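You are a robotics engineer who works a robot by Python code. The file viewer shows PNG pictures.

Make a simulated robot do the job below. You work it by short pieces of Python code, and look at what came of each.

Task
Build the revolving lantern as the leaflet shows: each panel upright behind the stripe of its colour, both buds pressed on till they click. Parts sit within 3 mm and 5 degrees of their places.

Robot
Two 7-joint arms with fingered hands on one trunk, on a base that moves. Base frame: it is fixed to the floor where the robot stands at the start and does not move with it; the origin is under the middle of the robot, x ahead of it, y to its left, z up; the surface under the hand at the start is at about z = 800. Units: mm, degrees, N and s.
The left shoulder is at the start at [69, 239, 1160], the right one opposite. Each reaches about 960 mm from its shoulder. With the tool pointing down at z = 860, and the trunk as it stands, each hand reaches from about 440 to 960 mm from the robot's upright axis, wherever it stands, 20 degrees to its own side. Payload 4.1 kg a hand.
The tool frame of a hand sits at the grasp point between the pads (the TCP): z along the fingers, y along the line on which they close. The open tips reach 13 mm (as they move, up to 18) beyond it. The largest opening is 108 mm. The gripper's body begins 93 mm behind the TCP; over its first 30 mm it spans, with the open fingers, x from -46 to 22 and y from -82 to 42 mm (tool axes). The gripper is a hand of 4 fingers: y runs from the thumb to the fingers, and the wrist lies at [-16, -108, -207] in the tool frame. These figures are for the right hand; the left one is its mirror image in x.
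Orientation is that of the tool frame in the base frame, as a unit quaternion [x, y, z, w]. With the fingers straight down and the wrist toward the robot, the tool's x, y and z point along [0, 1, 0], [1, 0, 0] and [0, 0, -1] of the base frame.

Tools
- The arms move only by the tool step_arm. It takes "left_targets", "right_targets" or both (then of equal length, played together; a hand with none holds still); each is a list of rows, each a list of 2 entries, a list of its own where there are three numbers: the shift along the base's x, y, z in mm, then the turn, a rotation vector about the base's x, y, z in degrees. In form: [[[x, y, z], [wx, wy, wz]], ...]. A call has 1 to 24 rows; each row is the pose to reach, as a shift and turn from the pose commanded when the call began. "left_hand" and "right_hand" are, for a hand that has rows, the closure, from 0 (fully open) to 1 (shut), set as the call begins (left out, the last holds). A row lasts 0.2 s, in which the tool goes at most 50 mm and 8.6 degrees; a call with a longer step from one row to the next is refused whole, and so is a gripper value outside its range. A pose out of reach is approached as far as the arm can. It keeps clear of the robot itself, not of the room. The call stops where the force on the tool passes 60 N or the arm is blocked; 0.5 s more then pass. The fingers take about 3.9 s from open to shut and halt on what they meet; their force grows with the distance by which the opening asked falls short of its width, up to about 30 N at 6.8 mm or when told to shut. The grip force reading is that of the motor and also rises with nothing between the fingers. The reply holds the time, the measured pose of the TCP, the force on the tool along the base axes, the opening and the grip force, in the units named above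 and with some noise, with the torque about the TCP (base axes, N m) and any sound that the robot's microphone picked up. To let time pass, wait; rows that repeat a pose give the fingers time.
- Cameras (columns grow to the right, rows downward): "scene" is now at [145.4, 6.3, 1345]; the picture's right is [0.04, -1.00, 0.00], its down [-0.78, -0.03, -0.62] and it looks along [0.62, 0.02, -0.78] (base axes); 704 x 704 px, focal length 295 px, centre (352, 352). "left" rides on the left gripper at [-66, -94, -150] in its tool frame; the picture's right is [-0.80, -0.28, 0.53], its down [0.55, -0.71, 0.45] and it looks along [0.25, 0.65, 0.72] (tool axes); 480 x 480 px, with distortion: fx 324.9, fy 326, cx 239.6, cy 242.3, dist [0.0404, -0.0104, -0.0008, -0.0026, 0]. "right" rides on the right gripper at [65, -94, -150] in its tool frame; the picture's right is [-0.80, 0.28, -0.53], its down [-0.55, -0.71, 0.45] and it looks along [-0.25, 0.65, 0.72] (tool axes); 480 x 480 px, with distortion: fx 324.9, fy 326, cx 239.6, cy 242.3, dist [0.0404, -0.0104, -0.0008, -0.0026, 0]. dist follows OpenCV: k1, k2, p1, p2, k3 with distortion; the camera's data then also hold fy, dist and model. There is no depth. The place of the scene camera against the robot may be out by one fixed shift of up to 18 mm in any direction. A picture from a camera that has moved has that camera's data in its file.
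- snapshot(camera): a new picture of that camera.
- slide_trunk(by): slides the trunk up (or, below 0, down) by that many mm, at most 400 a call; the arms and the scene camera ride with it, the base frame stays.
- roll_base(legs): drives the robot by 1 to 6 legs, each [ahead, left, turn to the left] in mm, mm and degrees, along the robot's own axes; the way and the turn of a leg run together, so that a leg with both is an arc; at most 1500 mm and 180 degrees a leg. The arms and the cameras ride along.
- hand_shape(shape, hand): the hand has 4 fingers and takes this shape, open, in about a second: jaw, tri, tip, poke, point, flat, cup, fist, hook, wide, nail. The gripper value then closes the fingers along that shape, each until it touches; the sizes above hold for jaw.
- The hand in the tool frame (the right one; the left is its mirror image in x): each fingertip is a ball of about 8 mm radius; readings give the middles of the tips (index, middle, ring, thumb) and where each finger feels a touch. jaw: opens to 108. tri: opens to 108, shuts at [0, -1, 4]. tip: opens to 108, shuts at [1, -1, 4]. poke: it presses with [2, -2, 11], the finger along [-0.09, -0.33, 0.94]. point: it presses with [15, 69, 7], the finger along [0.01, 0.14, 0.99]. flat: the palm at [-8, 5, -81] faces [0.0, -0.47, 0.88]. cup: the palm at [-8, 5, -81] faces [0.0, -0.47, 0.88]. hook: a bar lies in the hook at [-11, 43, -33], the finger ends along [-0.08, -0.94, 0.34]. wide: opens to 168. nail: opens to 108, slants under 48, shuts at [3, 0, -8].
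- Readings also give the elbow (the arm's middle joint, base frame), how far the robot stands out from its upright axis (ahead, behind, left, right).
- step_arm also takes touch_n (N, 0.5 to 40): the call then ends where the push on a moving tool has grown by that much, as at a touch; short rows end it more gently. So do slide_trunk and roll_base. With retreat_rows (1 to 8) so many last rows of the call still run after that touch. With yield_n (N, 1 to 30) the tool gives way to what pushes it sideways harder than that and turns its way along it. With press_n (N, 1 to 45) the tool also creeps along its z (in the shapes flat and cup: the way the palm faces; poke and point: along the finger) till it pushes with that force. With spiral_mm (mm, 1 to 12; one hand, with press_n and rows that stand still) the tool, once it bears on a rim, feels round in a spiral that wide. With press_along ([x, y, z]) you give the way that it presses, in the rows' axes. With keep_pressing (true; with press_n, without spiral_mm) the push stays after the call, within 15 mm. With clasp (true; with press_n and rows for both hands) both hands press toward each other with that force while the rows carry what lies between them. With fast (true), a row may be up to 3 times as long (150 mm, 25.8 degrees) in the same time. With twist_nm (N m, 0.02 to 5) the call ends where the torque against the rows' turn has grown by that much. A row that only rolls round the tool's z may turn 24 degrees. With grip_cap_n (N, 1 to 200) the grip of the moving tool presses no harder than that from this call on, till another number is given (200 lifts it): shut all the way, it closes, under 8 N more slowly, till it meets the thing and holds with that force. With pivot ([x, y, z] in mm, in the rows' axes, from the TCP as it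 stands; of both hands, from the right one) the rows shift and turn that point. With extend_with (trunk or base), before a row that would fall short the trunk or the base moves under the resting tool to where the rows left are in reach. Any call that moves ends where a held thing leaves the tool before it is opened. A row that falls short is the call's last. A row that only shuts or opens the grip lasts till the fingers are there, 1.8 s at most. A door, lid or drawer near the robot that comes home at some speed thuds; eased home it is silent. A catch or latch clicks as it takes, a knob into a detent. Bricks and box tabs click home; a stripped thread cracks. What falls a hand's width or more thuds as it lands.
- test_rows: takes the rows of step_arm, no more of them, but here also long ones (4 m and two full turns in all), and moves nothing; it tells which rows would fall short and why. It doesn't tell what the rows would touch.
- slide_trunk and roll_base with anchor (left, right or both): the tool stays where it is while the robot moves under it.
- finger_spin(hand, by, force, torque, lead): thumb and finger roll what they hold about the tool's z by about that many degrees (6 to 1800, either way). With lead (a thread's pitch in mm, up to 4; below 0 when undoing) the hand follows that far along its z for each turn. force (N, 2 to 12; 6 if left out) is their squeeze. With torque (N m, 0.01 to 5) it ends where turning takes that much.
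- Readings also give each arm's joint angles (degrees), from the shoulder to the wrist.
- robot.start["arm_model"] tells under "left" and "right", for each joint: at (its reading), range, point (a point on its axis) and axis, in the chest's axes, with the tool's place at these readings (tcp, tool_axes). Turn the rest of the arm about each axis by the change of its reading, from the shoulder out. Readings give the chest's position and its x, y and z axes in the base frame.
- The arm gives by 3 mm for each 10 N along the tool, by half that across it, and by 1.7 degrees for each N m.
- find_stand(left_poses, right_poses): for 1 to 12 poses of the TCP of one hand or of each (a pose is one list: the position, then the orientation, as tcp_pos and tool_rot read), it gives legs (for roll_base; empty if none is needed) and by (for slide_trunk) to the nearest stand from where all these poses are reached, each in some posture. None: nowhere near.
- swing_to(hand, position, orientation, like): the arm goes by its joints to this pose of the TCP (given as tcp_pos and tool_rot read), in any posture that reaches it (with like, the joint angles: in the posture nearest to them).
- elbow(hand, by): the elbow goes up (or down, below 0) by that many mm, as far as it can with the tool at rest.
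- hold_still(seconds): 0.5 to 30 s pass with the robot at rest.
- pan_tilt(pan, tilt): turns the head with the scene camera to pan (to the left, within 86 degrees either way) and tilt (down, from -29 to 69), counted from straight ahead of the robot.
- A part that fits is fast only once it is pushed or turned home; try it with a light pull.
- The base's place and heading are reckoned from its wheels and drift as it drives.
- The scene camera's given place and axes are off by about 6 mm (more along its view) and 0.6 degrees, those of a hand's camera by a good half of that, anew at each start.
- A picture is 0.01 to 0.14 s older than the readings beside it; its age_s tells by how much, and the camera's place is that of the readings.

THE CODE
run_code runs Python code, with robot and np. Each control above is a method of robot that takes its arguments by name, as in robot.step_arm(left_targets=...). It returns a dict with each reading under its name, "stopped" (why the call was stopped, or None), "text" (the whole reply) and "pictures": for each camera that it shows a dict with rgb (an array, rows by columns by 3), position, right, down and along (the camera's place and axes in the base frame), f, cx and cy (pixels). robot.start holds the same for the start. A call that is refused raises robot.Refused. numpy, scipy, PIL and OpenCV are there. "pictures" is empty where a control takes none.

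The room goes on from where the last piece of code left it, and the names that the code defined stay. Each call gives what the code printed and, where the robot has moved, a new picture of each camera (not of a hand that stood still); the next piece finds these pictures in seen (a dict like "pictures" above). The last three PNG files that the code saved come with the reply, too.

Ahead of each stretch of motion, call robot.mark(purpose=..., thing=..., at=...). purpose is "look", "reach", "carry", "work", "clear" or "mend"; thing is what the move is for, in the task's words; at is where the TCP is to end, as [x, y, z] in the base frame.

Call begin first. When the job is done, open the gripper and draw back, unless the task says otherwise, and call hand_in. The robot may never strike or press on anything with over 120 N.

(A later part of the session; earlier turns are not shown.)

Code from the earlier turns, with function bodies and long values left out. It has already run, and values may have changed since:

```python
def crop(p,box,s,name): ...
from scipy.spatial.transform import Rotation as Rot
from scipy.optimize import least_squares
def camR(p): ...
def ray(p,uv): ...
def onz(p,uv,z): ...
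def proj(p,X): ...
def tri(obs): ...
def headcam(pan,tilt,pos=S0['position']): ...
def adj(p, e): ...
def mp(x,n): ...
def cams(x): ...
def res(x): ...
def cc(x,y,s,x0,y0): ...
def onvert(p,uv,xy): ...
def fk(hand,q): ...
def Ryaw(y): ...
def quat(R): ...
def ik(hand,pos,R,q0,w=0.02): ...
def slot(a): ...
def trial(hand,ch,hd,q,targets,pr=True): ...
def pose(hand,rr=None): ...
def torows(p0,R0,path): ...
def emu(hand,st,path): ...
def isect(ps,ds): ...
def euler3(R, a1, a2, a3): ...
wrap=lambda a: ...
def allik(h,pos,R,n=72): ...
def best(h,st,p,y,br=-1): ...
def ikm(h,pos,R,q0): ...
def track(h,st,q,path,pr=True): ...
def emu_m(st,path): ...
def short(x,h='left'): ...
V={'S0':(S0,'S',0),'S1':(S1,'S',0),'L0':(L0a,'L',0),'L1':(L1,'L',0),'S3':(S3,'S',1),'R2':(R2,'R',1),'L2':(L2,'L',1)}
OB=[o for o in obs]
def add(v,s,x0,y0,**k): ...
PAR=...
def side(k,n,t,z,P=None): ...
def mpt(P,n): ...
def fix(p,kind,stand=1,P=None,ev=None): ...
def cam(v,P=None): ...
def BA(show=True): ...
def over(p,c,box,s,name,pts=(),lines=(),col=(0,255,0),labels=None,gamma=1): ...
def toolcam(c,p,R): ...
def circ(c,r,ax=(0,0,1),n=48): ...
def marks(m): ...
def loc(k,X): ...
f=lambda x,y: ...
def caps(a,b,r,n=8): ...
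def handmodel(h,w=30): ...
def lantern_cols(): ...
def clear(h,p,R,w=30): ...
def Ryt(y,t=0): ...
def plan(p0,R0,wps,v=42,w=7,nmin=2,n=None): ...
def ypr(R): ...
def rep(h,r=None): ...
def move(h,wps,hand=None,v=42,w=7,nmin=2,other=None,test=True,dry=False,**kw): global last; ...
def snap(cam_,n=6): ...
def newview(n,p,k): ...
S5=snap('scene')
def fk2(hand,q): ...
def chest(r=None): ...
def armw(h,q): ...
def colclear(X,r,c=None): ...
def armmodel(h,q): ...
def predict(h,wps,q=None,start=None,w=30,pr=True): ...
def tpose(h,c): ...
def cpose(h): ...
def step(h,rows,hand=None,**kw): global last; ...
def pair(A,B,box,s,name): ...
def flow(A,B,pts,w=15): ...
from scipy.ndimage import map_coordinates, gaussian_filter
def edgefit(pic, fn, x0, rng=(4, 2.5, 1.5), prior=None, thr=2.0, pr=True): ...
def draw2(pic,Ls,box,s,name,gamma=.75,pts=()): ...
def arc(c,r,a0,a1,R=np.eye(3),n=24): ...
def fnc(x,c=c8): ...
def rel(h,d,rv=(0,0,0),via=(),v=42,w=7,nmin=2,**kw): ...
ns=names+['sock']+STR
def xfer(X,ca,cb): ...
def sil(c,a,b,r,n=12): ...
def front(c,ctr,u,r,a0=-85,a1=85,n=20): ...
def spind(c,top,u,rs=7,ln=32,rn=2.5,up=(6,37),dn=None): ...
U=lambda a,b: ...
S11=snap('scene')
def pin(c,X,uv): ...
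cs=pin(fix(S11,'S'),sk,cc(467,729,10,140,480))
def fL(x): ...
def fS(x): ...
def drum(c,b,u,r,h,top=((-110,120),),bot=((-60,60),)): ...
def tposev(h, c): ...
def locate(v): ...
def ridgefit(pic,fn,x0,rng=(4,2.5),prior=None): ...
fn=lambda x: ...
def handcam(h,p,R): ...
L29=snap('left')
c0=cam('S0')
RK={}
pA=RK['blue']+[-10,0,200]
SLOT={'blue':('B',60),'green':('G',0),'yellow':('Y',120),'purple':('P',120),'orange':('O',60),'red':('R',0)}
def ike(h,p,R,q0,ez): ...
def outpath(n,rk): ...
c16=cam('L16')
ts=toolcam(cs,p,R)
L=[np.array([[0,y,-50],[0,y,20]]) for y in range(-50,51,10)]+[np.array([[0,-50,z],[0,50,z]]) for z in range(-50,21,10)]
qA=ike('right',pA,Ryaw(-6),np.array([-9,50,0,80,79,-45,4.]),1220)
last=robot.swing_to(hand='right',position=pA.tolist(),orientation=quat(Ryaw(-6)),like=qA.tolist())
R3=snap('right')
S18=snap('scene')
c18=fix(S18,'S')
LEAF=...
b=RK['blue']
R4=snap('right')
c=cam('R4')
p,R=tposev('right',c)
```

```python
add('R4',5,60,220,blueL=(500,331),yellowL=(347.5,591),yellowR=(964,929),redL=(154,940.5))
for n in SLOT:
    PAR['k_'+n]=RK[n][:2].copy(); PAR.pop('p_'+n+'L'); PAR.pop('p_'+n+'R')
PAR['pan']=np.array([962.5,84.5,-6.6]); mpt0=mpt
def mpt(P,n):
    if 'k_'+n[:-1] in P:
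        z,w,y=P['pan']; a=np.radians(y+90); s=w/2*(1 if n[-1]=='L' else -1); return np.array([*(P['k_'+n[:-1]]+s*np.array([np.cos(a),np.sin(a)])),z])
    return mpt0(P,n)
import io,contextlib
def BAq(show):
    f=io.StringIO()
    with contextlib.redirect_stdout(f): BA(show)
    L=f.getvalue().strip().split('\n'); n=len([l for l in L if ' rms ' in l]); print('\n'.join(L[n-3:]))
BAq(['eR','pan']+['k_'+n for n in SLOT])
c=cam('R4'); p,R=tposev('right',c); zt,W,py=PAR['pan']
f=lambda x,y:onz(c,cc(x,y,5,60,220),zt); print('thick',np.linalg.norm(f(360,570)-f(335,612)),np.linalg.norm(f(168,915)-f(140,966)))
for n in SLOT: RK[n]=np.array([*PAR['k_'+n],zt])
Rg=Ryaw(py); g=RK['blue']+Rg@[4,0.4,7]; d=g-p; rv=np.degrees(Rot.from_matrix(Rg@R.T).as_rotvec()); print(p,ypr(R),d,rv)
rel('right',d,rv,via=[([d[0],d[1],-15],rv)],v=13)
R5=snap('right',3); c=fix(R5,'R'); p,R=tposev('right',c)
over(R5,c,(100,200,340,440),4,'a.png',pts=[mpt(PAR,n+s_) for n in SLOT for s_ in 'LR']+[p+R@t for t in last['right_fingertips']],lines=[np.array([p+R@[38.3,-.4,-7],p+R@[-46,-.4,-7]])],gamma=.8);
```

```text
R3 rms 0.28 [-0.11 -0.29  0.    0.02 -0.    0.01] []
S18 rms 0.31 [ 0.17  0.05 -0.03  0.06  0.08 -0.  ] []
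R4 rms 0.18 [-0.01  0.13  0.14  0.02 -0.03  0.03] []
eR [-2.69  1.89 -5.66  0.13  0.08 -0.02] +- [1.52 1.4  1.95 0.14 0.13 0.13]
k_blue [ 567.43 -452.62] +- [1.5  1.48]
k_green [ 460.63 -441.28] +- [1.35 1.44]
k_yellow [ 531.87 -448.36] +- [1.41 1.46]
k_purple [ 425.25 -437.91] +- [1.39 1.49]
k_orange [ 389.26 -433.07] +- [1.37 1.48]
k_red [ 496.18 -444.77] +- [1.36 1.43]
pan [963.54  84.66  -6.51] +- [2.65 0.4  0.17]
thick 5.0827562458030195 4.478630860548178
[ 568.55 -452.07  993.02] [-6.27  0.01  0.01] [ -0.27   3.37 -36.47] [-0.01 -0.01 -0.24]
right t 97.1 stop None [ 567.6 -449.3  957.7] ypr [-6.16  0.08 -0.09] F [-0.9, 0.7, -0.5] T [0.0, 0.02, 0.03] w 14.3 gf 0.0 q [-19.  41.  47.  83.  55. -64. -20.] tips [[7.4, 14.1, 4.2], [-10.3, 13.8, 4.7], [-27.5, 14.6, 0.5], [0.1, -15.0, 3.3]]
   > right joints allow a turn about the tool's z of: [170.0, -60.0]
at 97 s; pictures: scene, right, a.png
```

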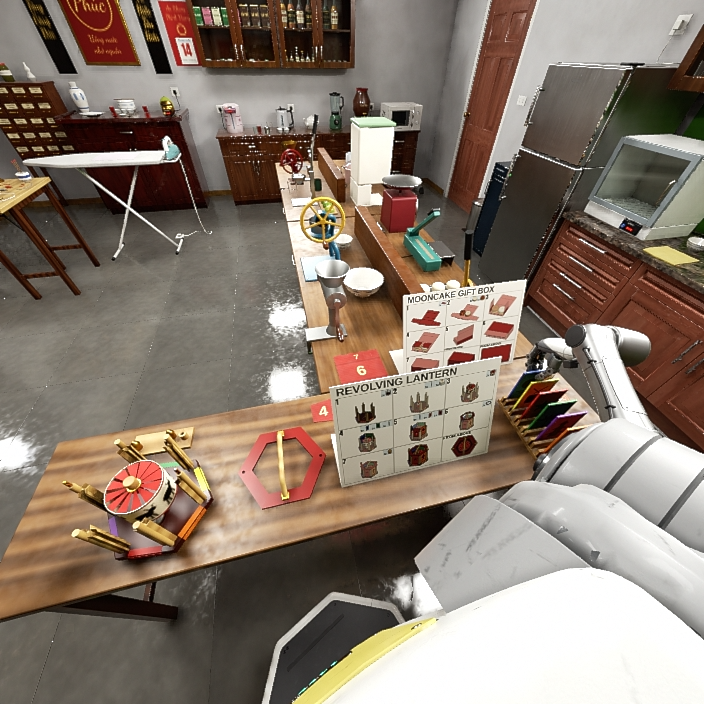

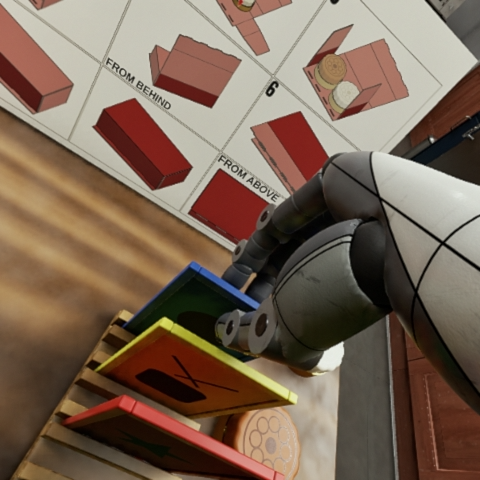

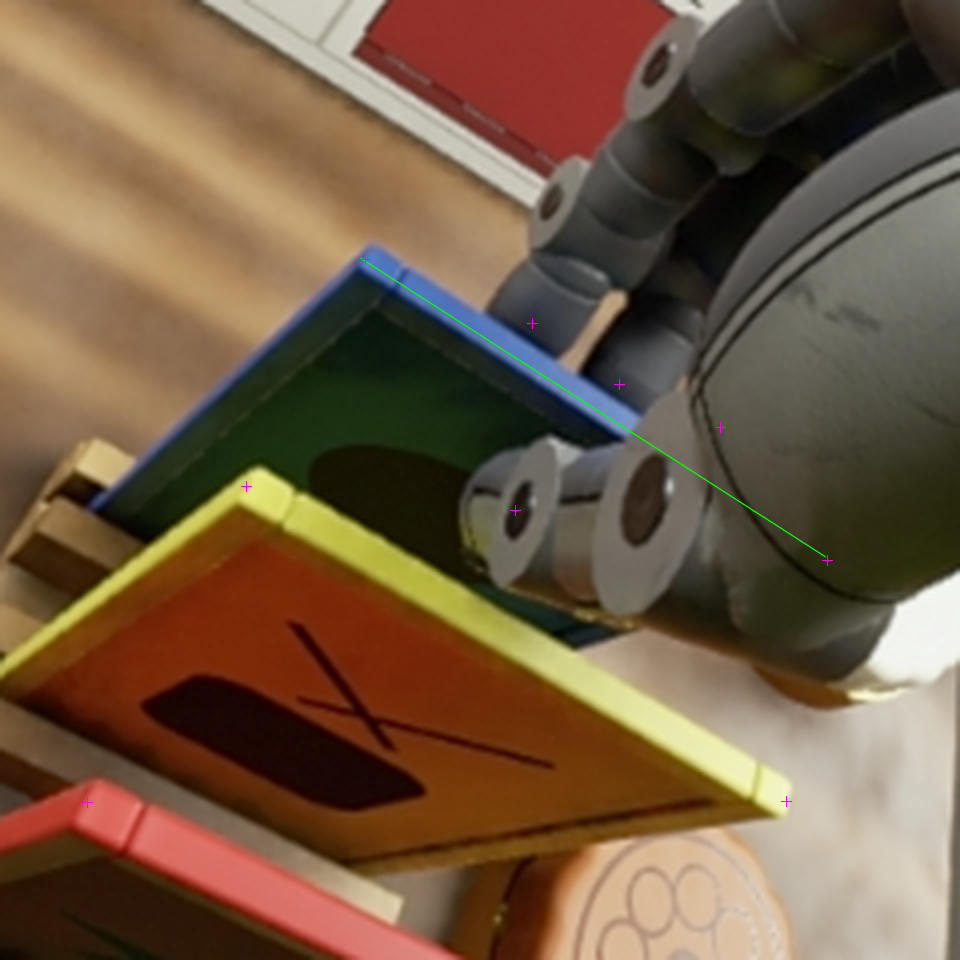

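```python
step('right',[[0,0,0]],hand=1.0,grip_cap_n=15)
R6=snap('right',3)
assert 'right_touch' in last
robot.mark(purpose="carry",thing="blue panel",at=side('B',84,0,970).round().tolist())
step('right',[[0,0,z] for z in (3,8,15,24,36,55,85,115,140,152)])
R7=snap('right'); S19=snap('scene',3)
pair(R6,R7,(60,220,300,460),3.2,'a.png'); crop(S19,(480,240,680,475),5,'b.png')
```

```text
right t 98.6 stop None [ 567.7 -449.3  957.6] ypr [-6.08  0.08 -0.09] F [1.0, -0.1, -0.4] T [-0.01, 0.01, 0.11] w 1.3 gf 15.2 q [-19.  41.  47.  83.  55. -64. -20.] tips [[9.5, 7.3, 4.1], [-9.8, 6.5, 3.7], [-28.2, 6.5, 0.0], [0.9, -8.7, 3.2]]
   > left_mean force: [0.08, 0.2, -0.29]
   > right_mean force: [0.01, -0.1, 0.34]
   > right_touch: [[9.8, 1.0, 3.8], [-10.2, 1.2, 4.3], [-26.9, 0.5, 1.0], [0.8, -4.4, 2.7]]
   > right joints allow a turn about the tool's z of: [170.0, -60.0]
right t 101.1 stop None [ 566.9 -449.3 1109.6] ypr [-6.16  0.08 -0.09] F [-0.1, -0.2, -0.4] T [0.04, 0.01, 0.03] w 0.5 gf 14.8 q [-24.  50.  56.  96.  60. -79. -10.] tips [[8.3, 6.6, 3.5], [-10.5, 6.0, 4.9], [-28.3, 6.2, 0.3], [0.9, -8.7, 3.2]]
   > right_touch: [[8.3, 2.1, 4.0], [-9.9, 1.5, 4.7], [-26.7, -1.2, -0.3], [-0.3, -2.7, 3.2]]
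   > right joints allow a turn about the tool's z of: [190.0, -100.0]
at 101 s; pictures: scene, right, a.png, b.png
```

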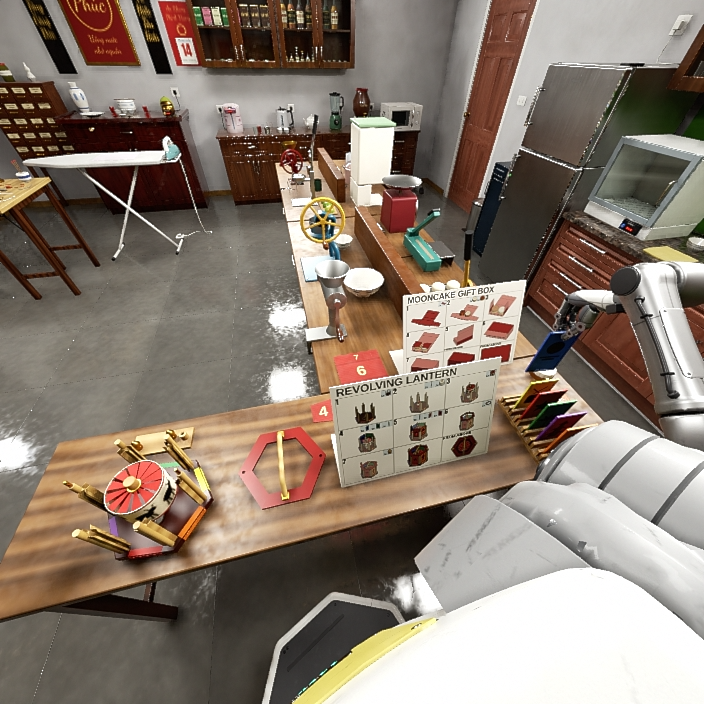

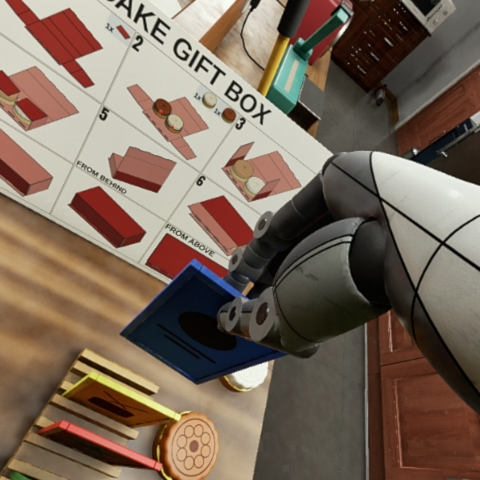

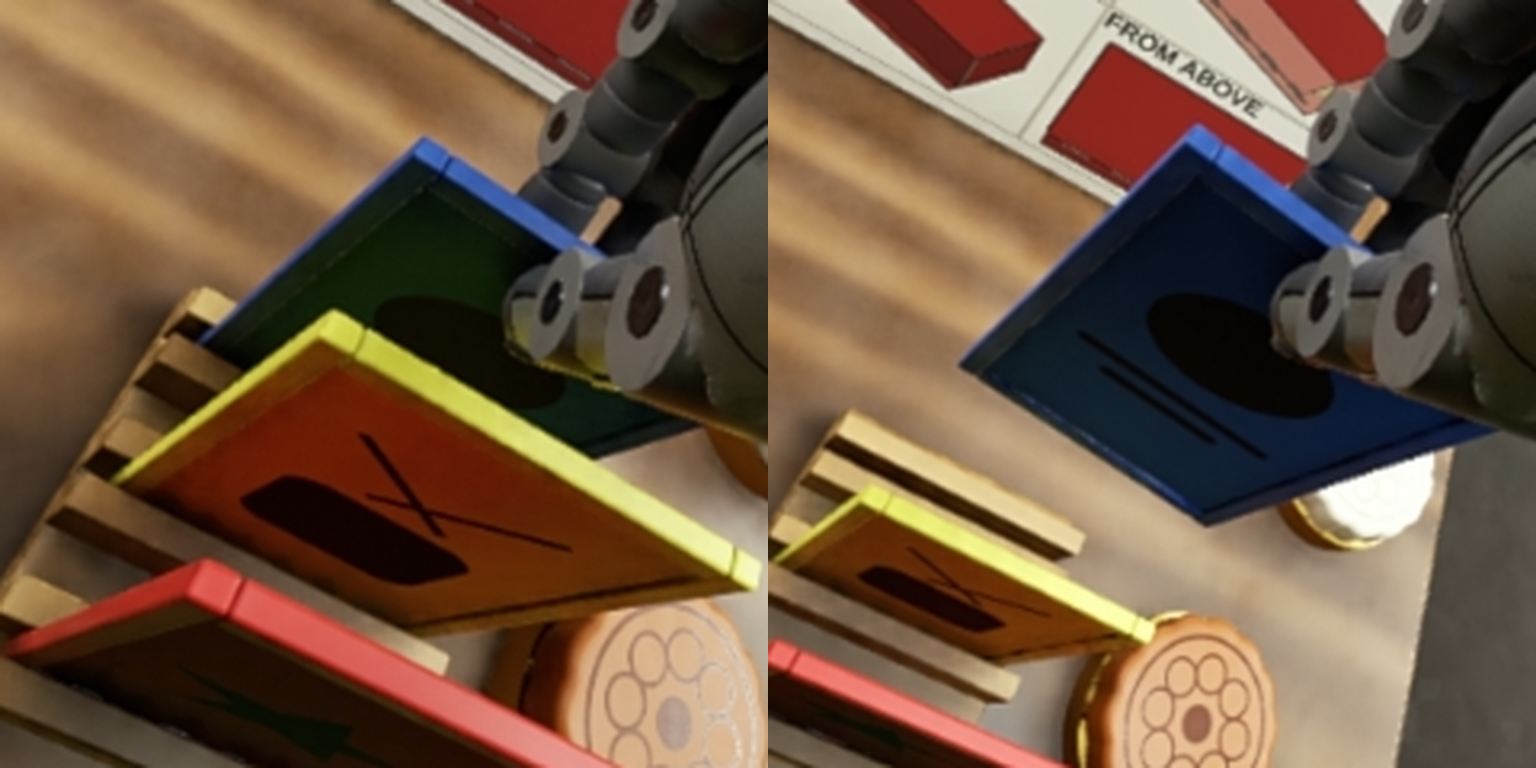

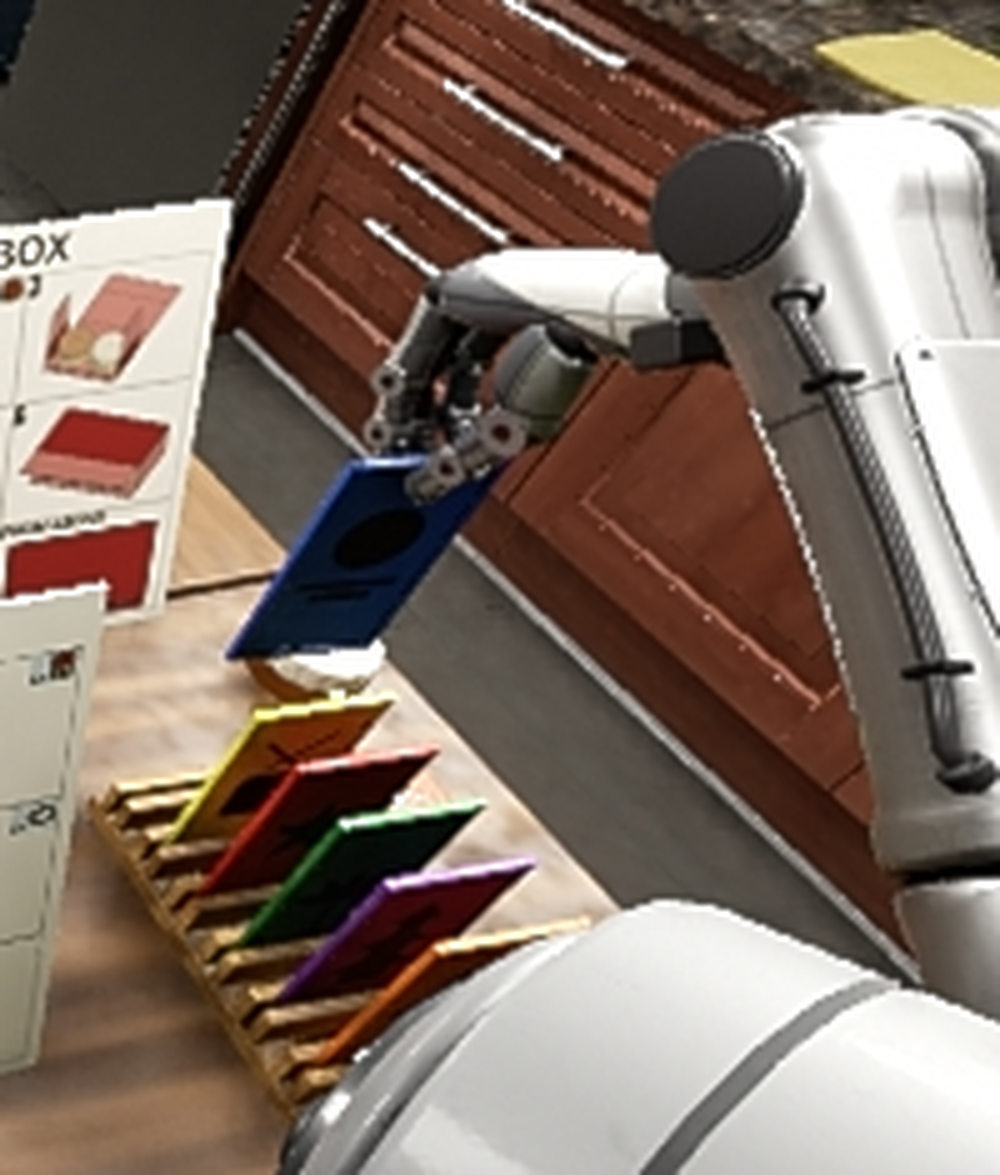

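```python
tcR=adj(dict(handcam('right',np.zeros(3),np.eye(3))),PAR['eR'])
def panel_edges(x,W=84.7,H=150,T=2.5):
    Rp=Rot.from_rotvec(np.radians(x[3:6])).as_matrix(); w=W/2
    E=[([w,T,5],[w,T,H-5],24),([w-3,-T,H],[-w+3,-T,H],24),([-w,-T,H-4],[-w,-T,H*.25],22),([w-2,T,0],[w-20,T,0],8),([w-2,-T,0],[w-36,-T,0],12),([w,-T,5],[w,-T,H*.6],10)]
    return [np.linspace(a,b,n)@Rp.T+x[:3] for a,b,n in E]
def panel_pts(x,W=84.7,H=150,T=2.5):
    Rp=Rot.from_rotvec(np.radians(x[3:6])).as_matrix(); w=W/2
    return np.array([[w,T,0],[w,0,H],[-w,-T,H]])@Rp.T+x[:3]
uv=np.array([cc(1198-768,123,3.2,60,220),cc(961-768,365,3.2,60,220),cc(1206-768,526,3.2,60,220)])
s_=least_squares(lambda x:np.r_[(proj(tcR,panel_pts(x))-uv).ravel(),(x[:3]-[-4,-.5,-7])/1,x[3:]/5],[-4,0,-7,0,0,0.]); print(s_.x,s_.fun[:6])
fn=lambda x:[proj(tcR,e) for e in panel_edges(x,H=x[6])]
xp=edgefit(R7,fn,[*s_.x,150],rng=(2,1.5,1.2))
draw2(R7,fn(xp),(100,240,300,400),7,'a.png')
def outpath(n,rk):
    k,y=SLOT[n]; y+=PAR['c'][2]; s_=side(k,84,0,0)+Ryaw(y)@[4,.5,0]; f=lambda a:Ryaw(-6.3+(y+6.3)*a)
    return [(np.array([(rk[0]+2*690)/3,-385,1155]),f(.08)),(np.array([712,-150,1170]),f(.3)),(np.array([722,150,1170]),f(.6)),(np.array([(s_[0]+745)/2,(s_[1]+230)/2,1172]),f(.85)),(s_+[0,0,1160],f(1)),(s_+[0,0,1128],f(1))]
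predict('right',outpath('blue',RK['blue'])); move('right',outpath('blue',RK['blue'])[:3],v=48,dry=True)
print(len(plan(*pose('right'),outpath('blue',RK['blue']),48,8)))
print(robot.test_rows(right_targets=torows(*pose('right'),outpath('blue',RK['blue'])+[(side('B',84,0,967),Ryaw(50.6))]))['text'])
```

```text
[-4.41 -0.27 -7.04  0.15 -0.82  3.4 ] [-0.22  0.08 -0.57 -0.46  0.59  0.32]
fit [ -5.25   0.56  -4.73  -0.25  -0.98   4.98 151.36] +- [0.28 0.37 0.64 0.24 0.16 0.17 1.45] n 99 / 100 med 0.10 rms 0.38
  pred [ 649. -385. 1155.] [-15.  56.  47.  98.  58. -82.  -1.] elbow [ 249. -289. 1218.] arm 668 hand 834 leaflet 218
  pred [ 712. -150. 1170.] [ -1.  55.  23. 117.  51. -88.  17.] elbow [ 324. -252. 1198.] arm 646 hand 652 leaflet 160
  pred [ 722.  150. 1170.] [ 26.  44. -12. 124.  39. -95.  32.] elbow [ 453. -125. 1176.] arm 502 hand 397 leaflet 90
  pred [ 675.  441. 1172.] [ 48.  20. -37. 107.  29. -95.  38.] elbow [ 515.   86. 1192.] arm 325 hand 193 leaflet 60
  pred [ 604.  652. 1160.] [ 63.  -1. -48.  79.  26. -83.  40.] elbow [ 483.  248. 1241.] arm 240 hand 154 leaflet 70
  pred [ 604.  652. 1128.] [ 60.  -1. -50.  77.  25. -80.  40.] elbow [ 477.  243. 1226.] arm 224 hand 123 leaflet 143
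ok 16
28
every row is in reach
right fingertips at the last pose, as now bent (base frame): [[606.0, 659.0, 964.0], [619.0, 647.0, 964.0], [633.0, 635.0, 968.0], [601.0, 642.0, 965.0]]
at 101 s; pictures: scene, a.png
```

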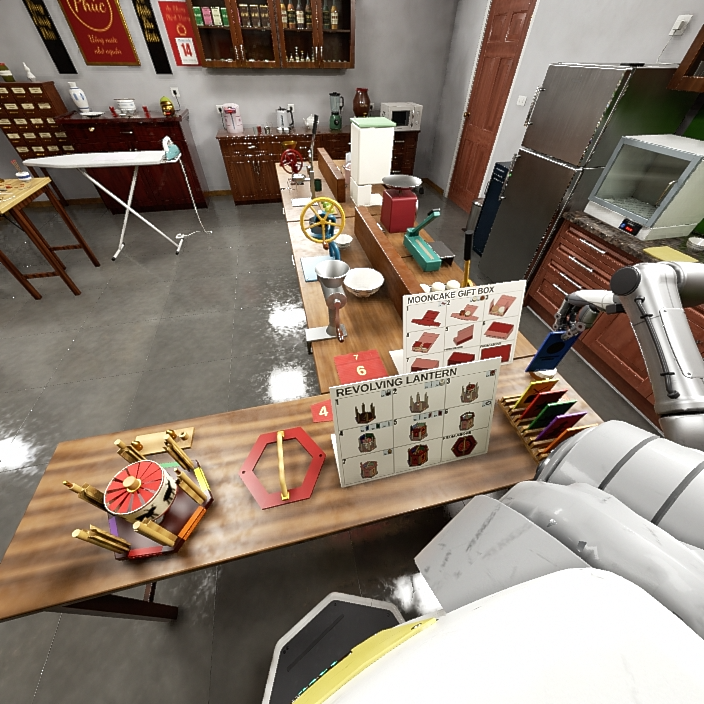

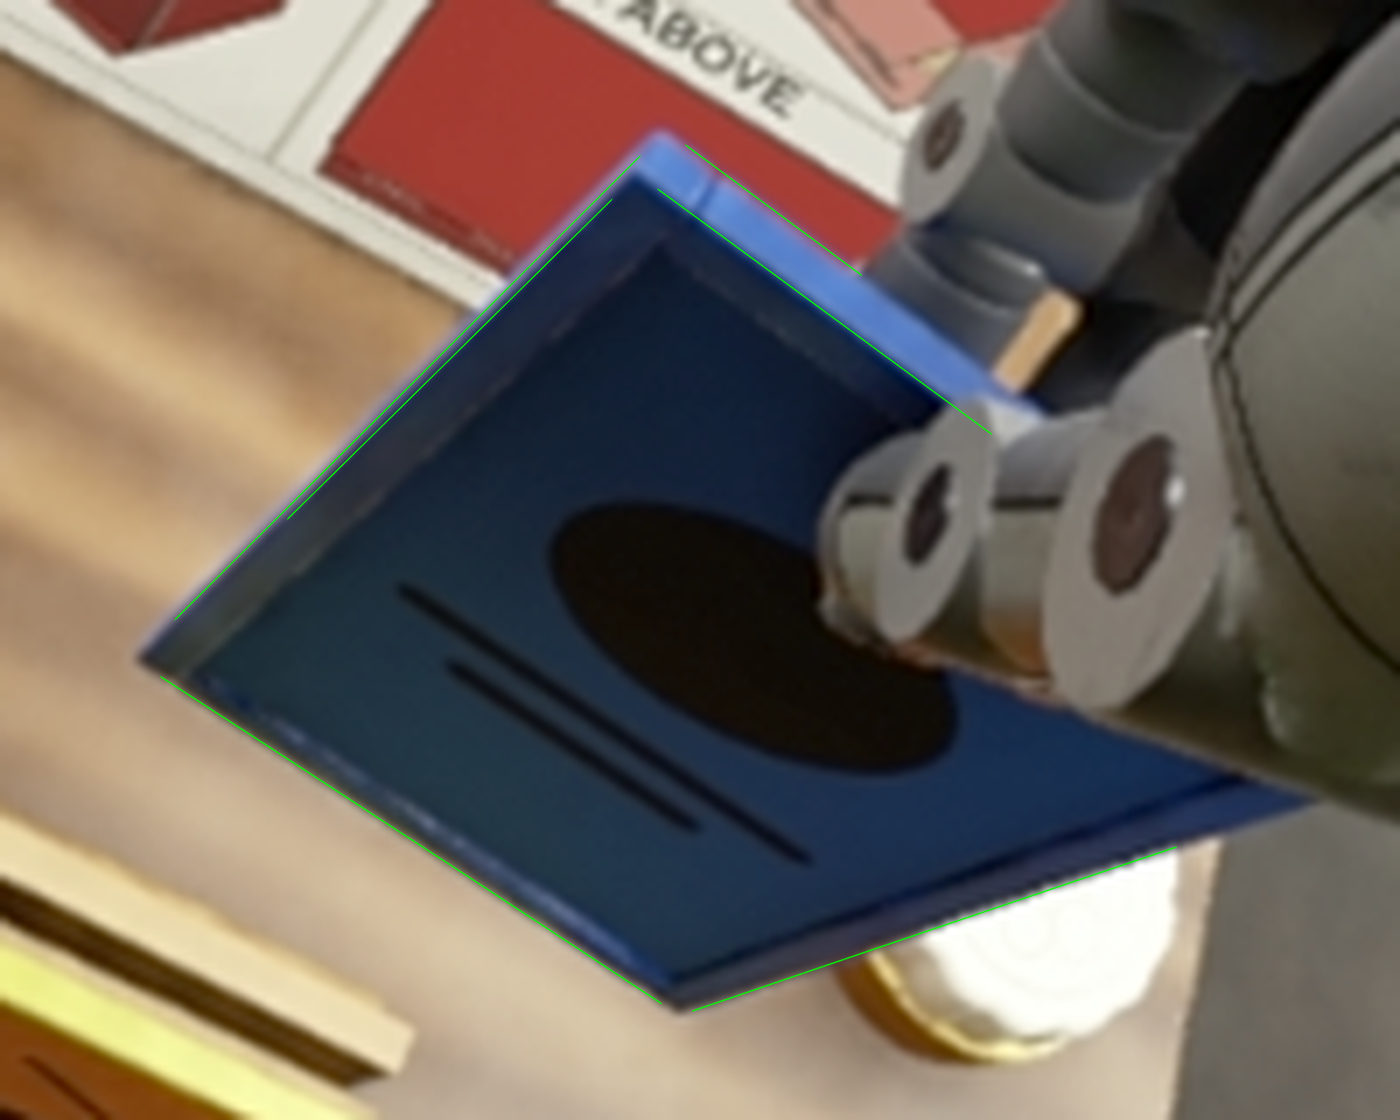

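```python
PH=150.
def slotpose(n,xp,zb,nn=84):
    k,y=SLOT[n]; Rs=Ryaw(y+PAR['c'][2]); Rp=Rot.from_rotvec(np.radians(xp[3:6])).as_matrix(); Rt=Rs@Rp.T
    return side(k,nn,0,zb+PH)-Rt@xp[:3],Rt
def outpath(n,rk,xp):
    s_,Rt=slotpose(n,xp,984); y=ypr(Rt)[0]; y0=ypr(pose('right')[1])[0]; f=lambda a:Ryaw(y0+(y-y0)*a)
    return [(np.array([(rk[0]+3*680)/4,-385,1158]),f(.08)),(np.array([712,-150,1175]),f(.3)),(np.array([722,150,1178]),f(.6)),(np.array([(s_[0]+745)/2,(s_[1]+230)/2,1182]),f(.85)),(s_+[0,0,42],Rt),(s_,Rt)]
def longmove(h,wps,**kw):
    v=45
    while len(plan(*pose(h),wps,v,8))>24: v+=1
    rows=plan(*pose(h),wps,v,8); x=robot.test_rows(**{h+'_targets':rows})
    if 'would fall short' in x['text']: print(x['text']); raise RuntimeError('short')
    print('v',v); return move(h,wps,v=v,w=8,test=False,**({'fast':True} if v>49 else {}),**kw)
longmove('right',outpath('blue',RK['blue'],xp)); print(last['right_elbow'])
R8=snap('right'); L30=snap('left'); newview('R8',R8,'R'); newview('L30',L30,'L')
over(R8,cam('R8'),(0,220,280,480),5,'a.png',pts=[mpt(PAR,n) for n in ns+['OYp','BPp']],gamma=.75);
over(L30,cam('L30'),(140,0,480,280),4.5,'b.png',pts=[mpt(PAR,n) for n in ns+['OYp','BPp']],gamma=.75);
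```

```text
v 56
right t 107.2 stop None [ 603.4  650.9 1131.2] ypr [55.56  0.04  1.31] F [-0.1, -1.1, -0.2] T [0.02, -0.01, 0.02] w 0.7 gf 14.9 q [ 64.   6. -56.  83.  35. -75.  43.] tips [[8.3, 6.6, 3.5], [-10.5, 6.0, 4.9], [-28.4, 5.3, 0.1], [0.9, -8.7, 3.2]]
   > right_touch: [[8.4, 3.3, 4.2], [-8.7, 1.0, 3.5], [-27.0, -0.8, 0.3], [-0.9, -2.9, 3.0]]
   > right joints allow a turn about the tool's z of: [70.0, -80.0]
[509.3, 218.4, 1251.3]
at 107 s; pictures: scene, right, a.png, b.png
```

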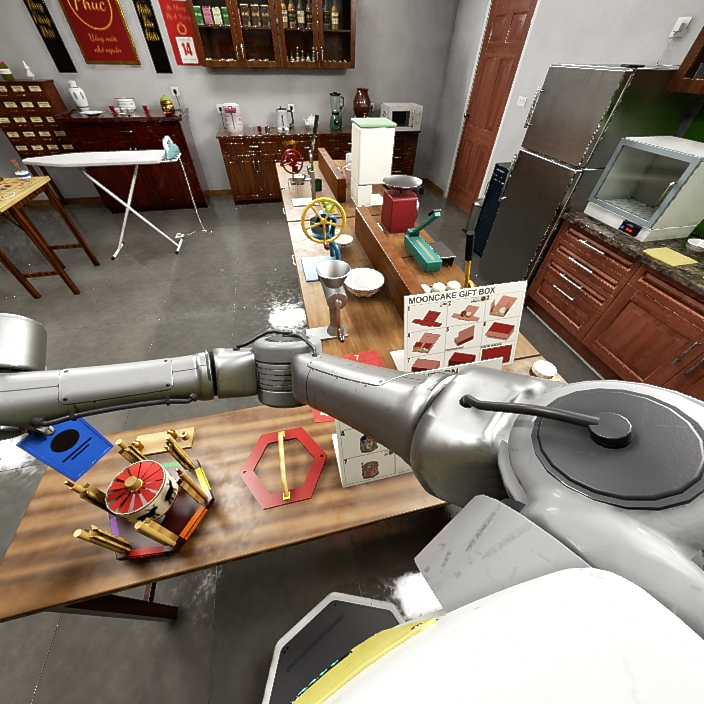

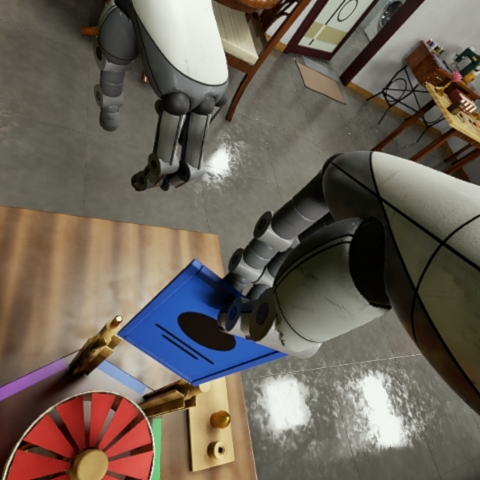

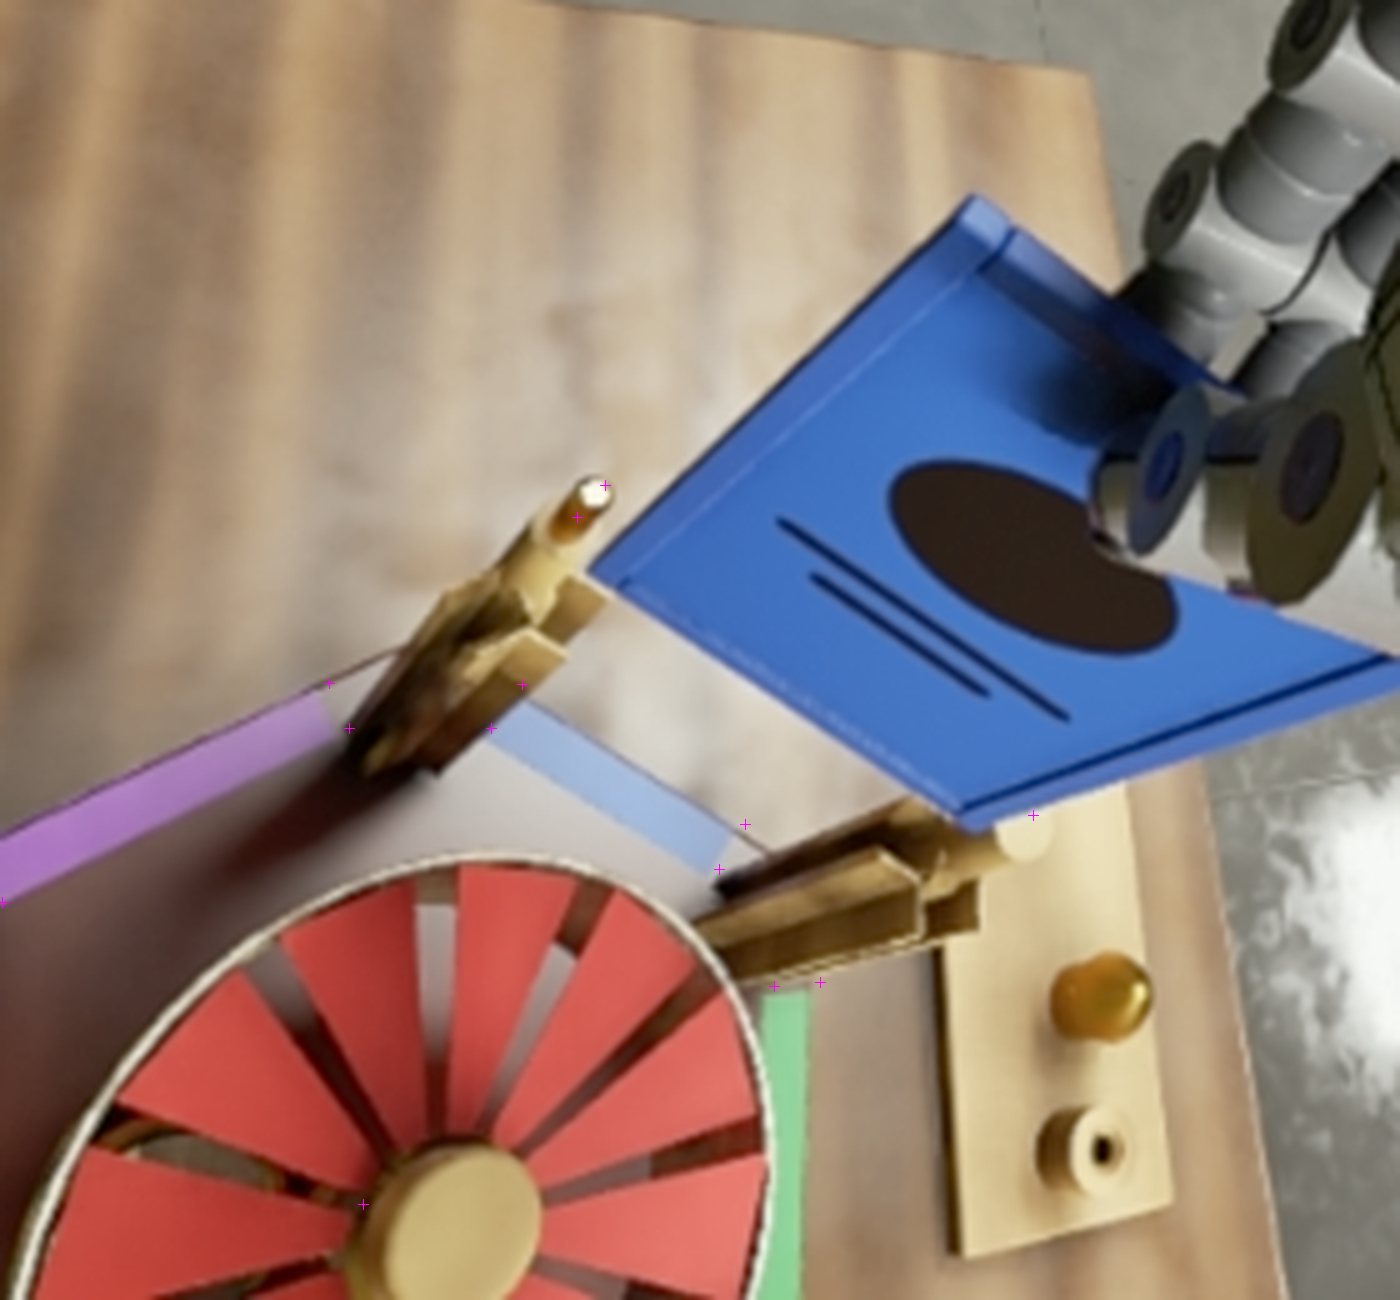

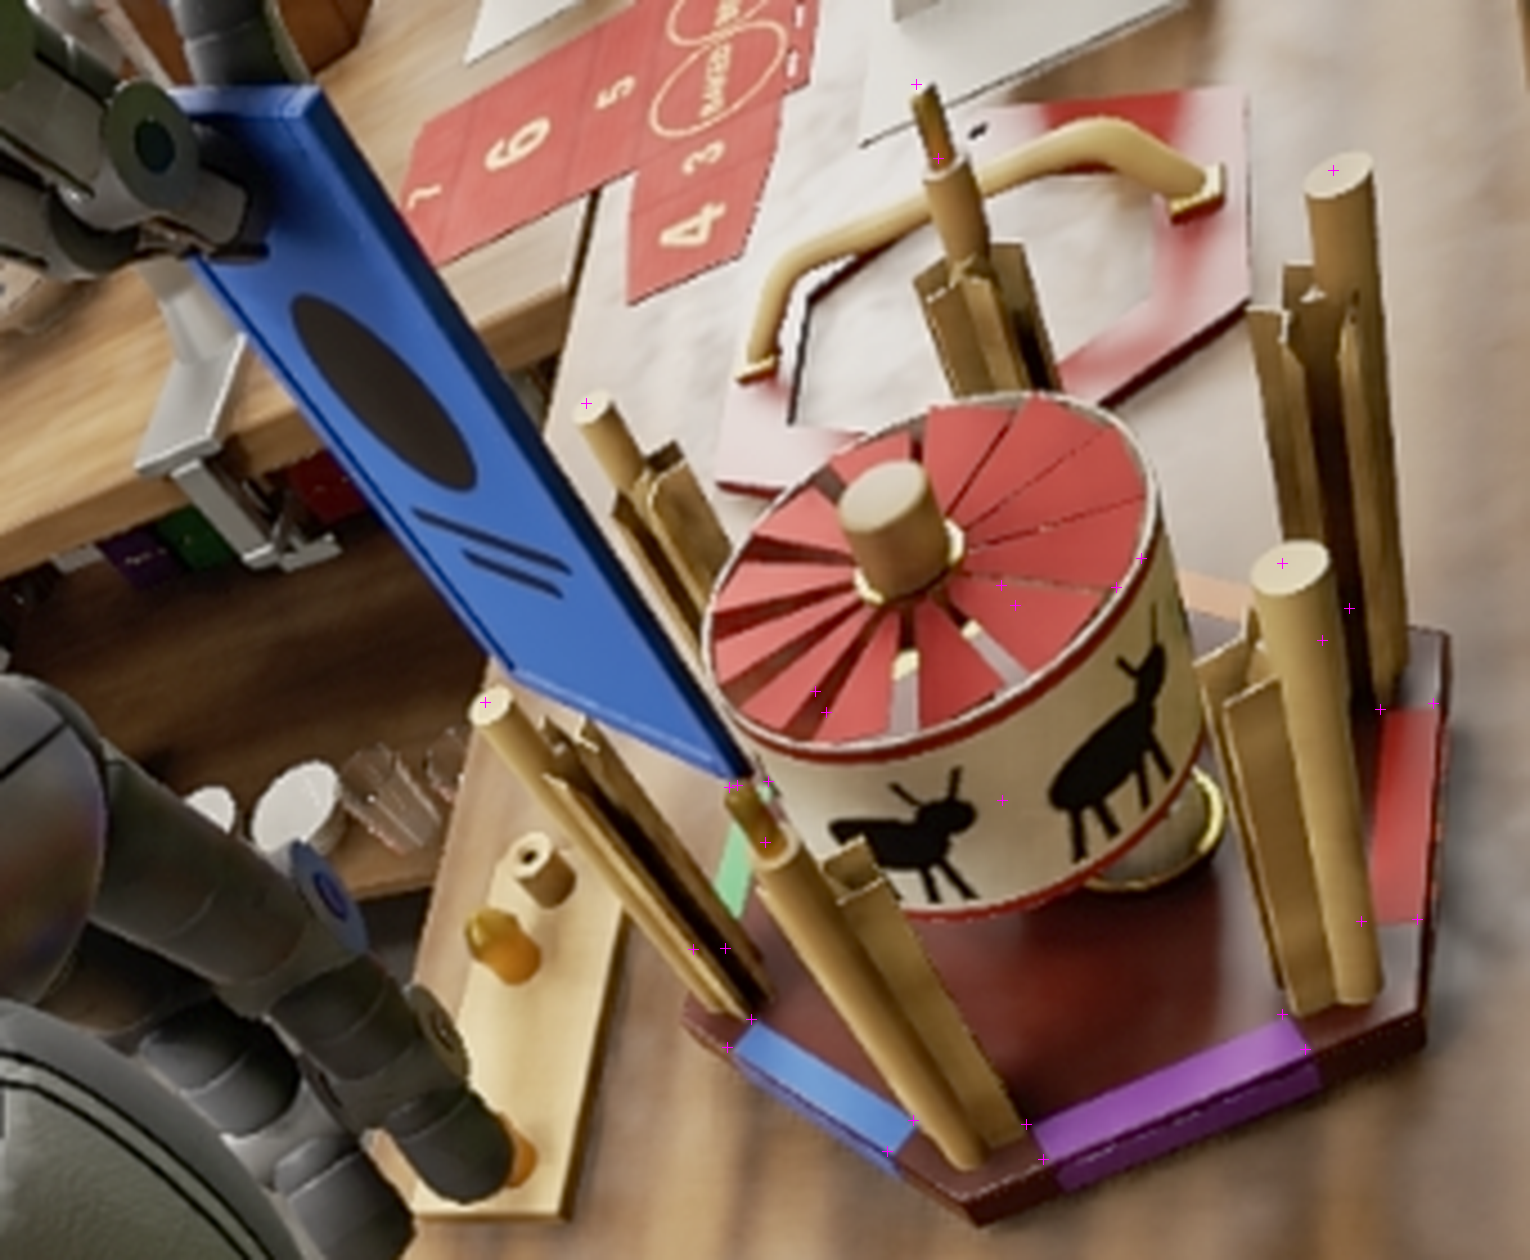

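```python
def track_left(v):
    oo=[o for o in OB if o[0]=='L29' and o[1] not in('hR',)]; U0=np.array([o[2] for o in oo]); F=flow(L29,V[v][0],U0,11)
    ok=np.linalg.norm(F-np.median(F,0),axis=1)<.8
    OB[:]=[o for o in OB if o[0]!=v]+[(v,o[1],tuple(u+f_)) for o,u,f_,k in zip(oo,U0,F,ok) if k]; print('tracked',ok.sum(),np.median(F,0))
track_left('L30')
add('R8',5,0,220,BPp=(594,492),BP=(565,527),GB=(1023,827),sPom=(317,690),sPim=(337,735),sBom=(733,831),sBim=(706,877),sGip=(762,994),sGop=(809,990))
BAq(['c','geo','st','eL','eR','pan'])
zp=PAR['st'][3]
for v,k,s_,x0,y0,P_ in[('L9','R',4,190,100,[(522,515),(541,510),(588,497),(606,490)]),('L12','G',5,200,200,[(1376,778),(1340,770),(1277,750),(1247,742)]),('L16','R',4.5,160,160,[(1197,737),(1219,740),(1277,755),(1301,757)])]:
    print([loc(k,onz(cam(v),cc(*u,s_,x0,y0),zp))[:2].round(1).tolist() for u in P_])
for v,k,s_,x0,y0,P_ in[('L12','G',5,200,200,[(1152,422),(1343,448),(1172,313),(1359,338),(1255,310),(1325,318)]),('L16','R',4.5,160,160,[(1020,345),(1187,357),(1040,252),(1208,252),(1082,237),(1132,237)])]:
    print([loc(k,onz(cam(v),cc(*u,s_,x0,y0),957.5))[:2].round(1).tolist() for u in P_])
print('wall',loc('G',onz(cam('L12'),cc(1310,702,5,200,200),zp)),loc('R',onz(cam('L16'),cc(1238,690,4.5,160,160),zp)))
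def multifit(items,x0,rng=(2.5,1.6,1.2),prior=None):
    ims=[np.stack([gaussian_filter(255*(p['rgb'][...,i]/255.)**.8,.5) for i in range(3)],-1) for p,_ in items]; x=np.array(x0,float)
    for rg in rng:
        D=[]
        for im,(_,fn) in zip(ims,items):
            Ls=fn(x); U_=np.concatenate(Ls); T=np.concatenate([np.gradient(L,axis=0) for L in Ls]); N=np.c_[-T[:,1],T[:,0]]; N/=np.linalg.norm(N,axis=1)[:,None]
            d=np.arange(-rg-.5,rg+.51,.1); Q=U_[:,None]+d[None,:,None]*N[:,None]-.5
            Sm=np.stack([map_coordinates(im[...,i],[Q[...,1],Q[...,0]],order=3,mode='nearest') for i in range(3)],-1)
            g=np.linalg.norm(Sm[:,10:]-Sm[:,:-10],axis=2); dd=d[5:-5]; j=g.argmax(1); gm=g.max(1)
            ok=(j>0)&(j<len(dd)-1)&(gm>3)&(U_.min(1)>2)&(U_.max(1)<im.shape[0]-2); D.append((U_+dd[j][:,None]*N,N,np.minimum(gm/15,1)*ok))
        es=lambda x:[((np.concatenate(fn(x))-E)*N).sum(1)*w for (E,N,w),(_,fn) in zip(D,items)]
        s=least_squares(lambda x:np.r_[np.concatenate(es(x))/.3,prior(x) if prior else []],x,loss='soft_l1',x_scale='jac'); x=s.x
    print('fit',x,'+-',np.sqrt(np.diag(np.linalg.pinv(s.jac.T@s.jac))),[(int((d_[2]>0).sum()),len(e),round(float(np.median(abs(e))),2)) for e,d_ in zip(es(x),D)]); return x
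def pframe(n,x):
    # x: n,t,z of the bottom edge's middle; turn (deg) about the ideal panel axes
    k,y=SLOT[n]; return side(k,x[0],x[1],x[2]),Ryaw(y+PAR['c'][2])@Rot.from_rotvec(np.radians(x[3:6])).as_matrix()
def pedges(n,x,c,kind):
    b,Rp=pframe(n,x); H,w,T=x[6],x[7]/2,2.4; v=Rp.T@(c['position']-b); sy=np.sign(v[1]); E=[]
    for s in(1,-1):
        y=(-sy if v[0]*s>w else sy)*T; top=H-5
        if kind=='R' and s==-1: top=H*.72
        if kind=='L': top=H*.75
        E.append(([s*w,y,-4],[s*w,y,-top],22))
    E.append(([w-3,sy*T,0],[-w+3,sy*T,0],22))
    if kind=='R': E.append(([w-2,T,-H],[w-20,T,-H],8))
    return [proj(c,np.linspace(a,b_,m)@Rp.T+b) for a,b_,m in E]
def inhand2slot(n,xp,c):
    p,R=tposev('right',c); Rp=R@Rot.from_rotvec(np.radians(xp[3:6])).as_matrix(); b=p+R@xp[:3]+Rp@[0,0,xp[6]]
    return np.r_[loc(SLOT[n][0],b),np.degrees(Rot.from_matrix(Ryaw(SLOT[n][1]+PAR['c'][2]).T@Rp).as_rotvec()),xp[6],84.7]
cr_,cl_=cam('R8'),cam('L30'); n='blue'
tcR=adj(dict(handcam('right',np.zeros(3),np.eye(3))),PAR['eR']); xp=edgefit(R7,lambda x:[proj(tcR,e) for e in panel_edges(x,H=x[6])],xp,rng=(3,1.5,1.2))
x0=inhand2slot(n,xp,cr_); print(x0)
x=multifit([(R8,lambda x:pedges(n,x,cr_,'R')),(L30,lambda x:pedges(n,x,cl_,'L'))],x0)
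draw2(R8,pedges(n,x,cr_,'R'),(60,240,300,430),5,'a.png'); draw2(L30,pedges(n,x,cl_,'L'),(150,0,360,220),5,'b.png')
```

```text
tracked 13 [-0.29 -0.73]
R4 rms 0.20 [ 0.01  0.21  0.24  0.02 -0.02  0.03] []
R8 rms 0.19 [ 0.33 -0.41  0.21  0.06  0.11 -0.1 ] []
L30 rms 0.27 [-1.23 -0.29 -1.14  0.03 -0.07 -0.01] []
c [553.53 583.96  -9.43] +- [0.54 0.55 0.08]
geo [103.16 977.88 848.15 997.36] +- [0.15 2.1  2.14 2.11]
st [ 90.24 102.18  33.99 827.13] +- [0.14 0.15 0.06 2.12]
eL [-0.15  2.53 -4.35 -0.12  0.14  0.06] +- [1.16 0.99 1.65 0.06 0.05 0.07]
eR [-2.64  1.35 -5.14  0.15  0.15 -0.12] +- [1.34 1.24 1.81 0.11 0.11 0.11]
pan [963.27  84.78  -6.44] +- [2.6  0.39 0.16]
[[77.2, 37.6], [80.5, 37.2], [88.4, 36.4], [91.4, 36.4]]
[[77.9, -35.6], [81.7, -35.4], [88.8, -35.7], [92.2, -35.7]]
[[78.4, 35.5], [81.1, 35.8], [88.4, 35.5], [91.3, 36.0]]
[[90.7, -34.4], [78.2, -34.8], [90.9, -44.1], [78.4, -43.9], [85.3, -45.2], [80.7, -45.3]]
[[79.5, 34.1], [91.9, 34.2], [79.2, 43.2], [91.8, 43.8], [82.2, 44.8], [86.0, 45.0]]
wall [ 86.05 -43.33 827.13] [ 82.36  43.82 827.13]
fit [ -5.52   1.58  -4.58  -0.19  -0.98   4.9  150.82] +- [0.26 0.37 0.62 0.23 0.15 0.17 1.42] n 98 / 100 med 0.10 rms 0.37
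[ 85.92  -0.39 984.26  -0.22   0.35  -0.13 150.82  84.7 ]
fit [ 85.94   0.78 978.81   0.48   1.06   1.18 152.44  86.14] +- [0.08 0.12 0.27 0.08 0.06 0.12 0.37 0.18] [(74, 74, 0.09), (35, 66, 0.04)]
at 107 s; pictures: a.png, b.png
```

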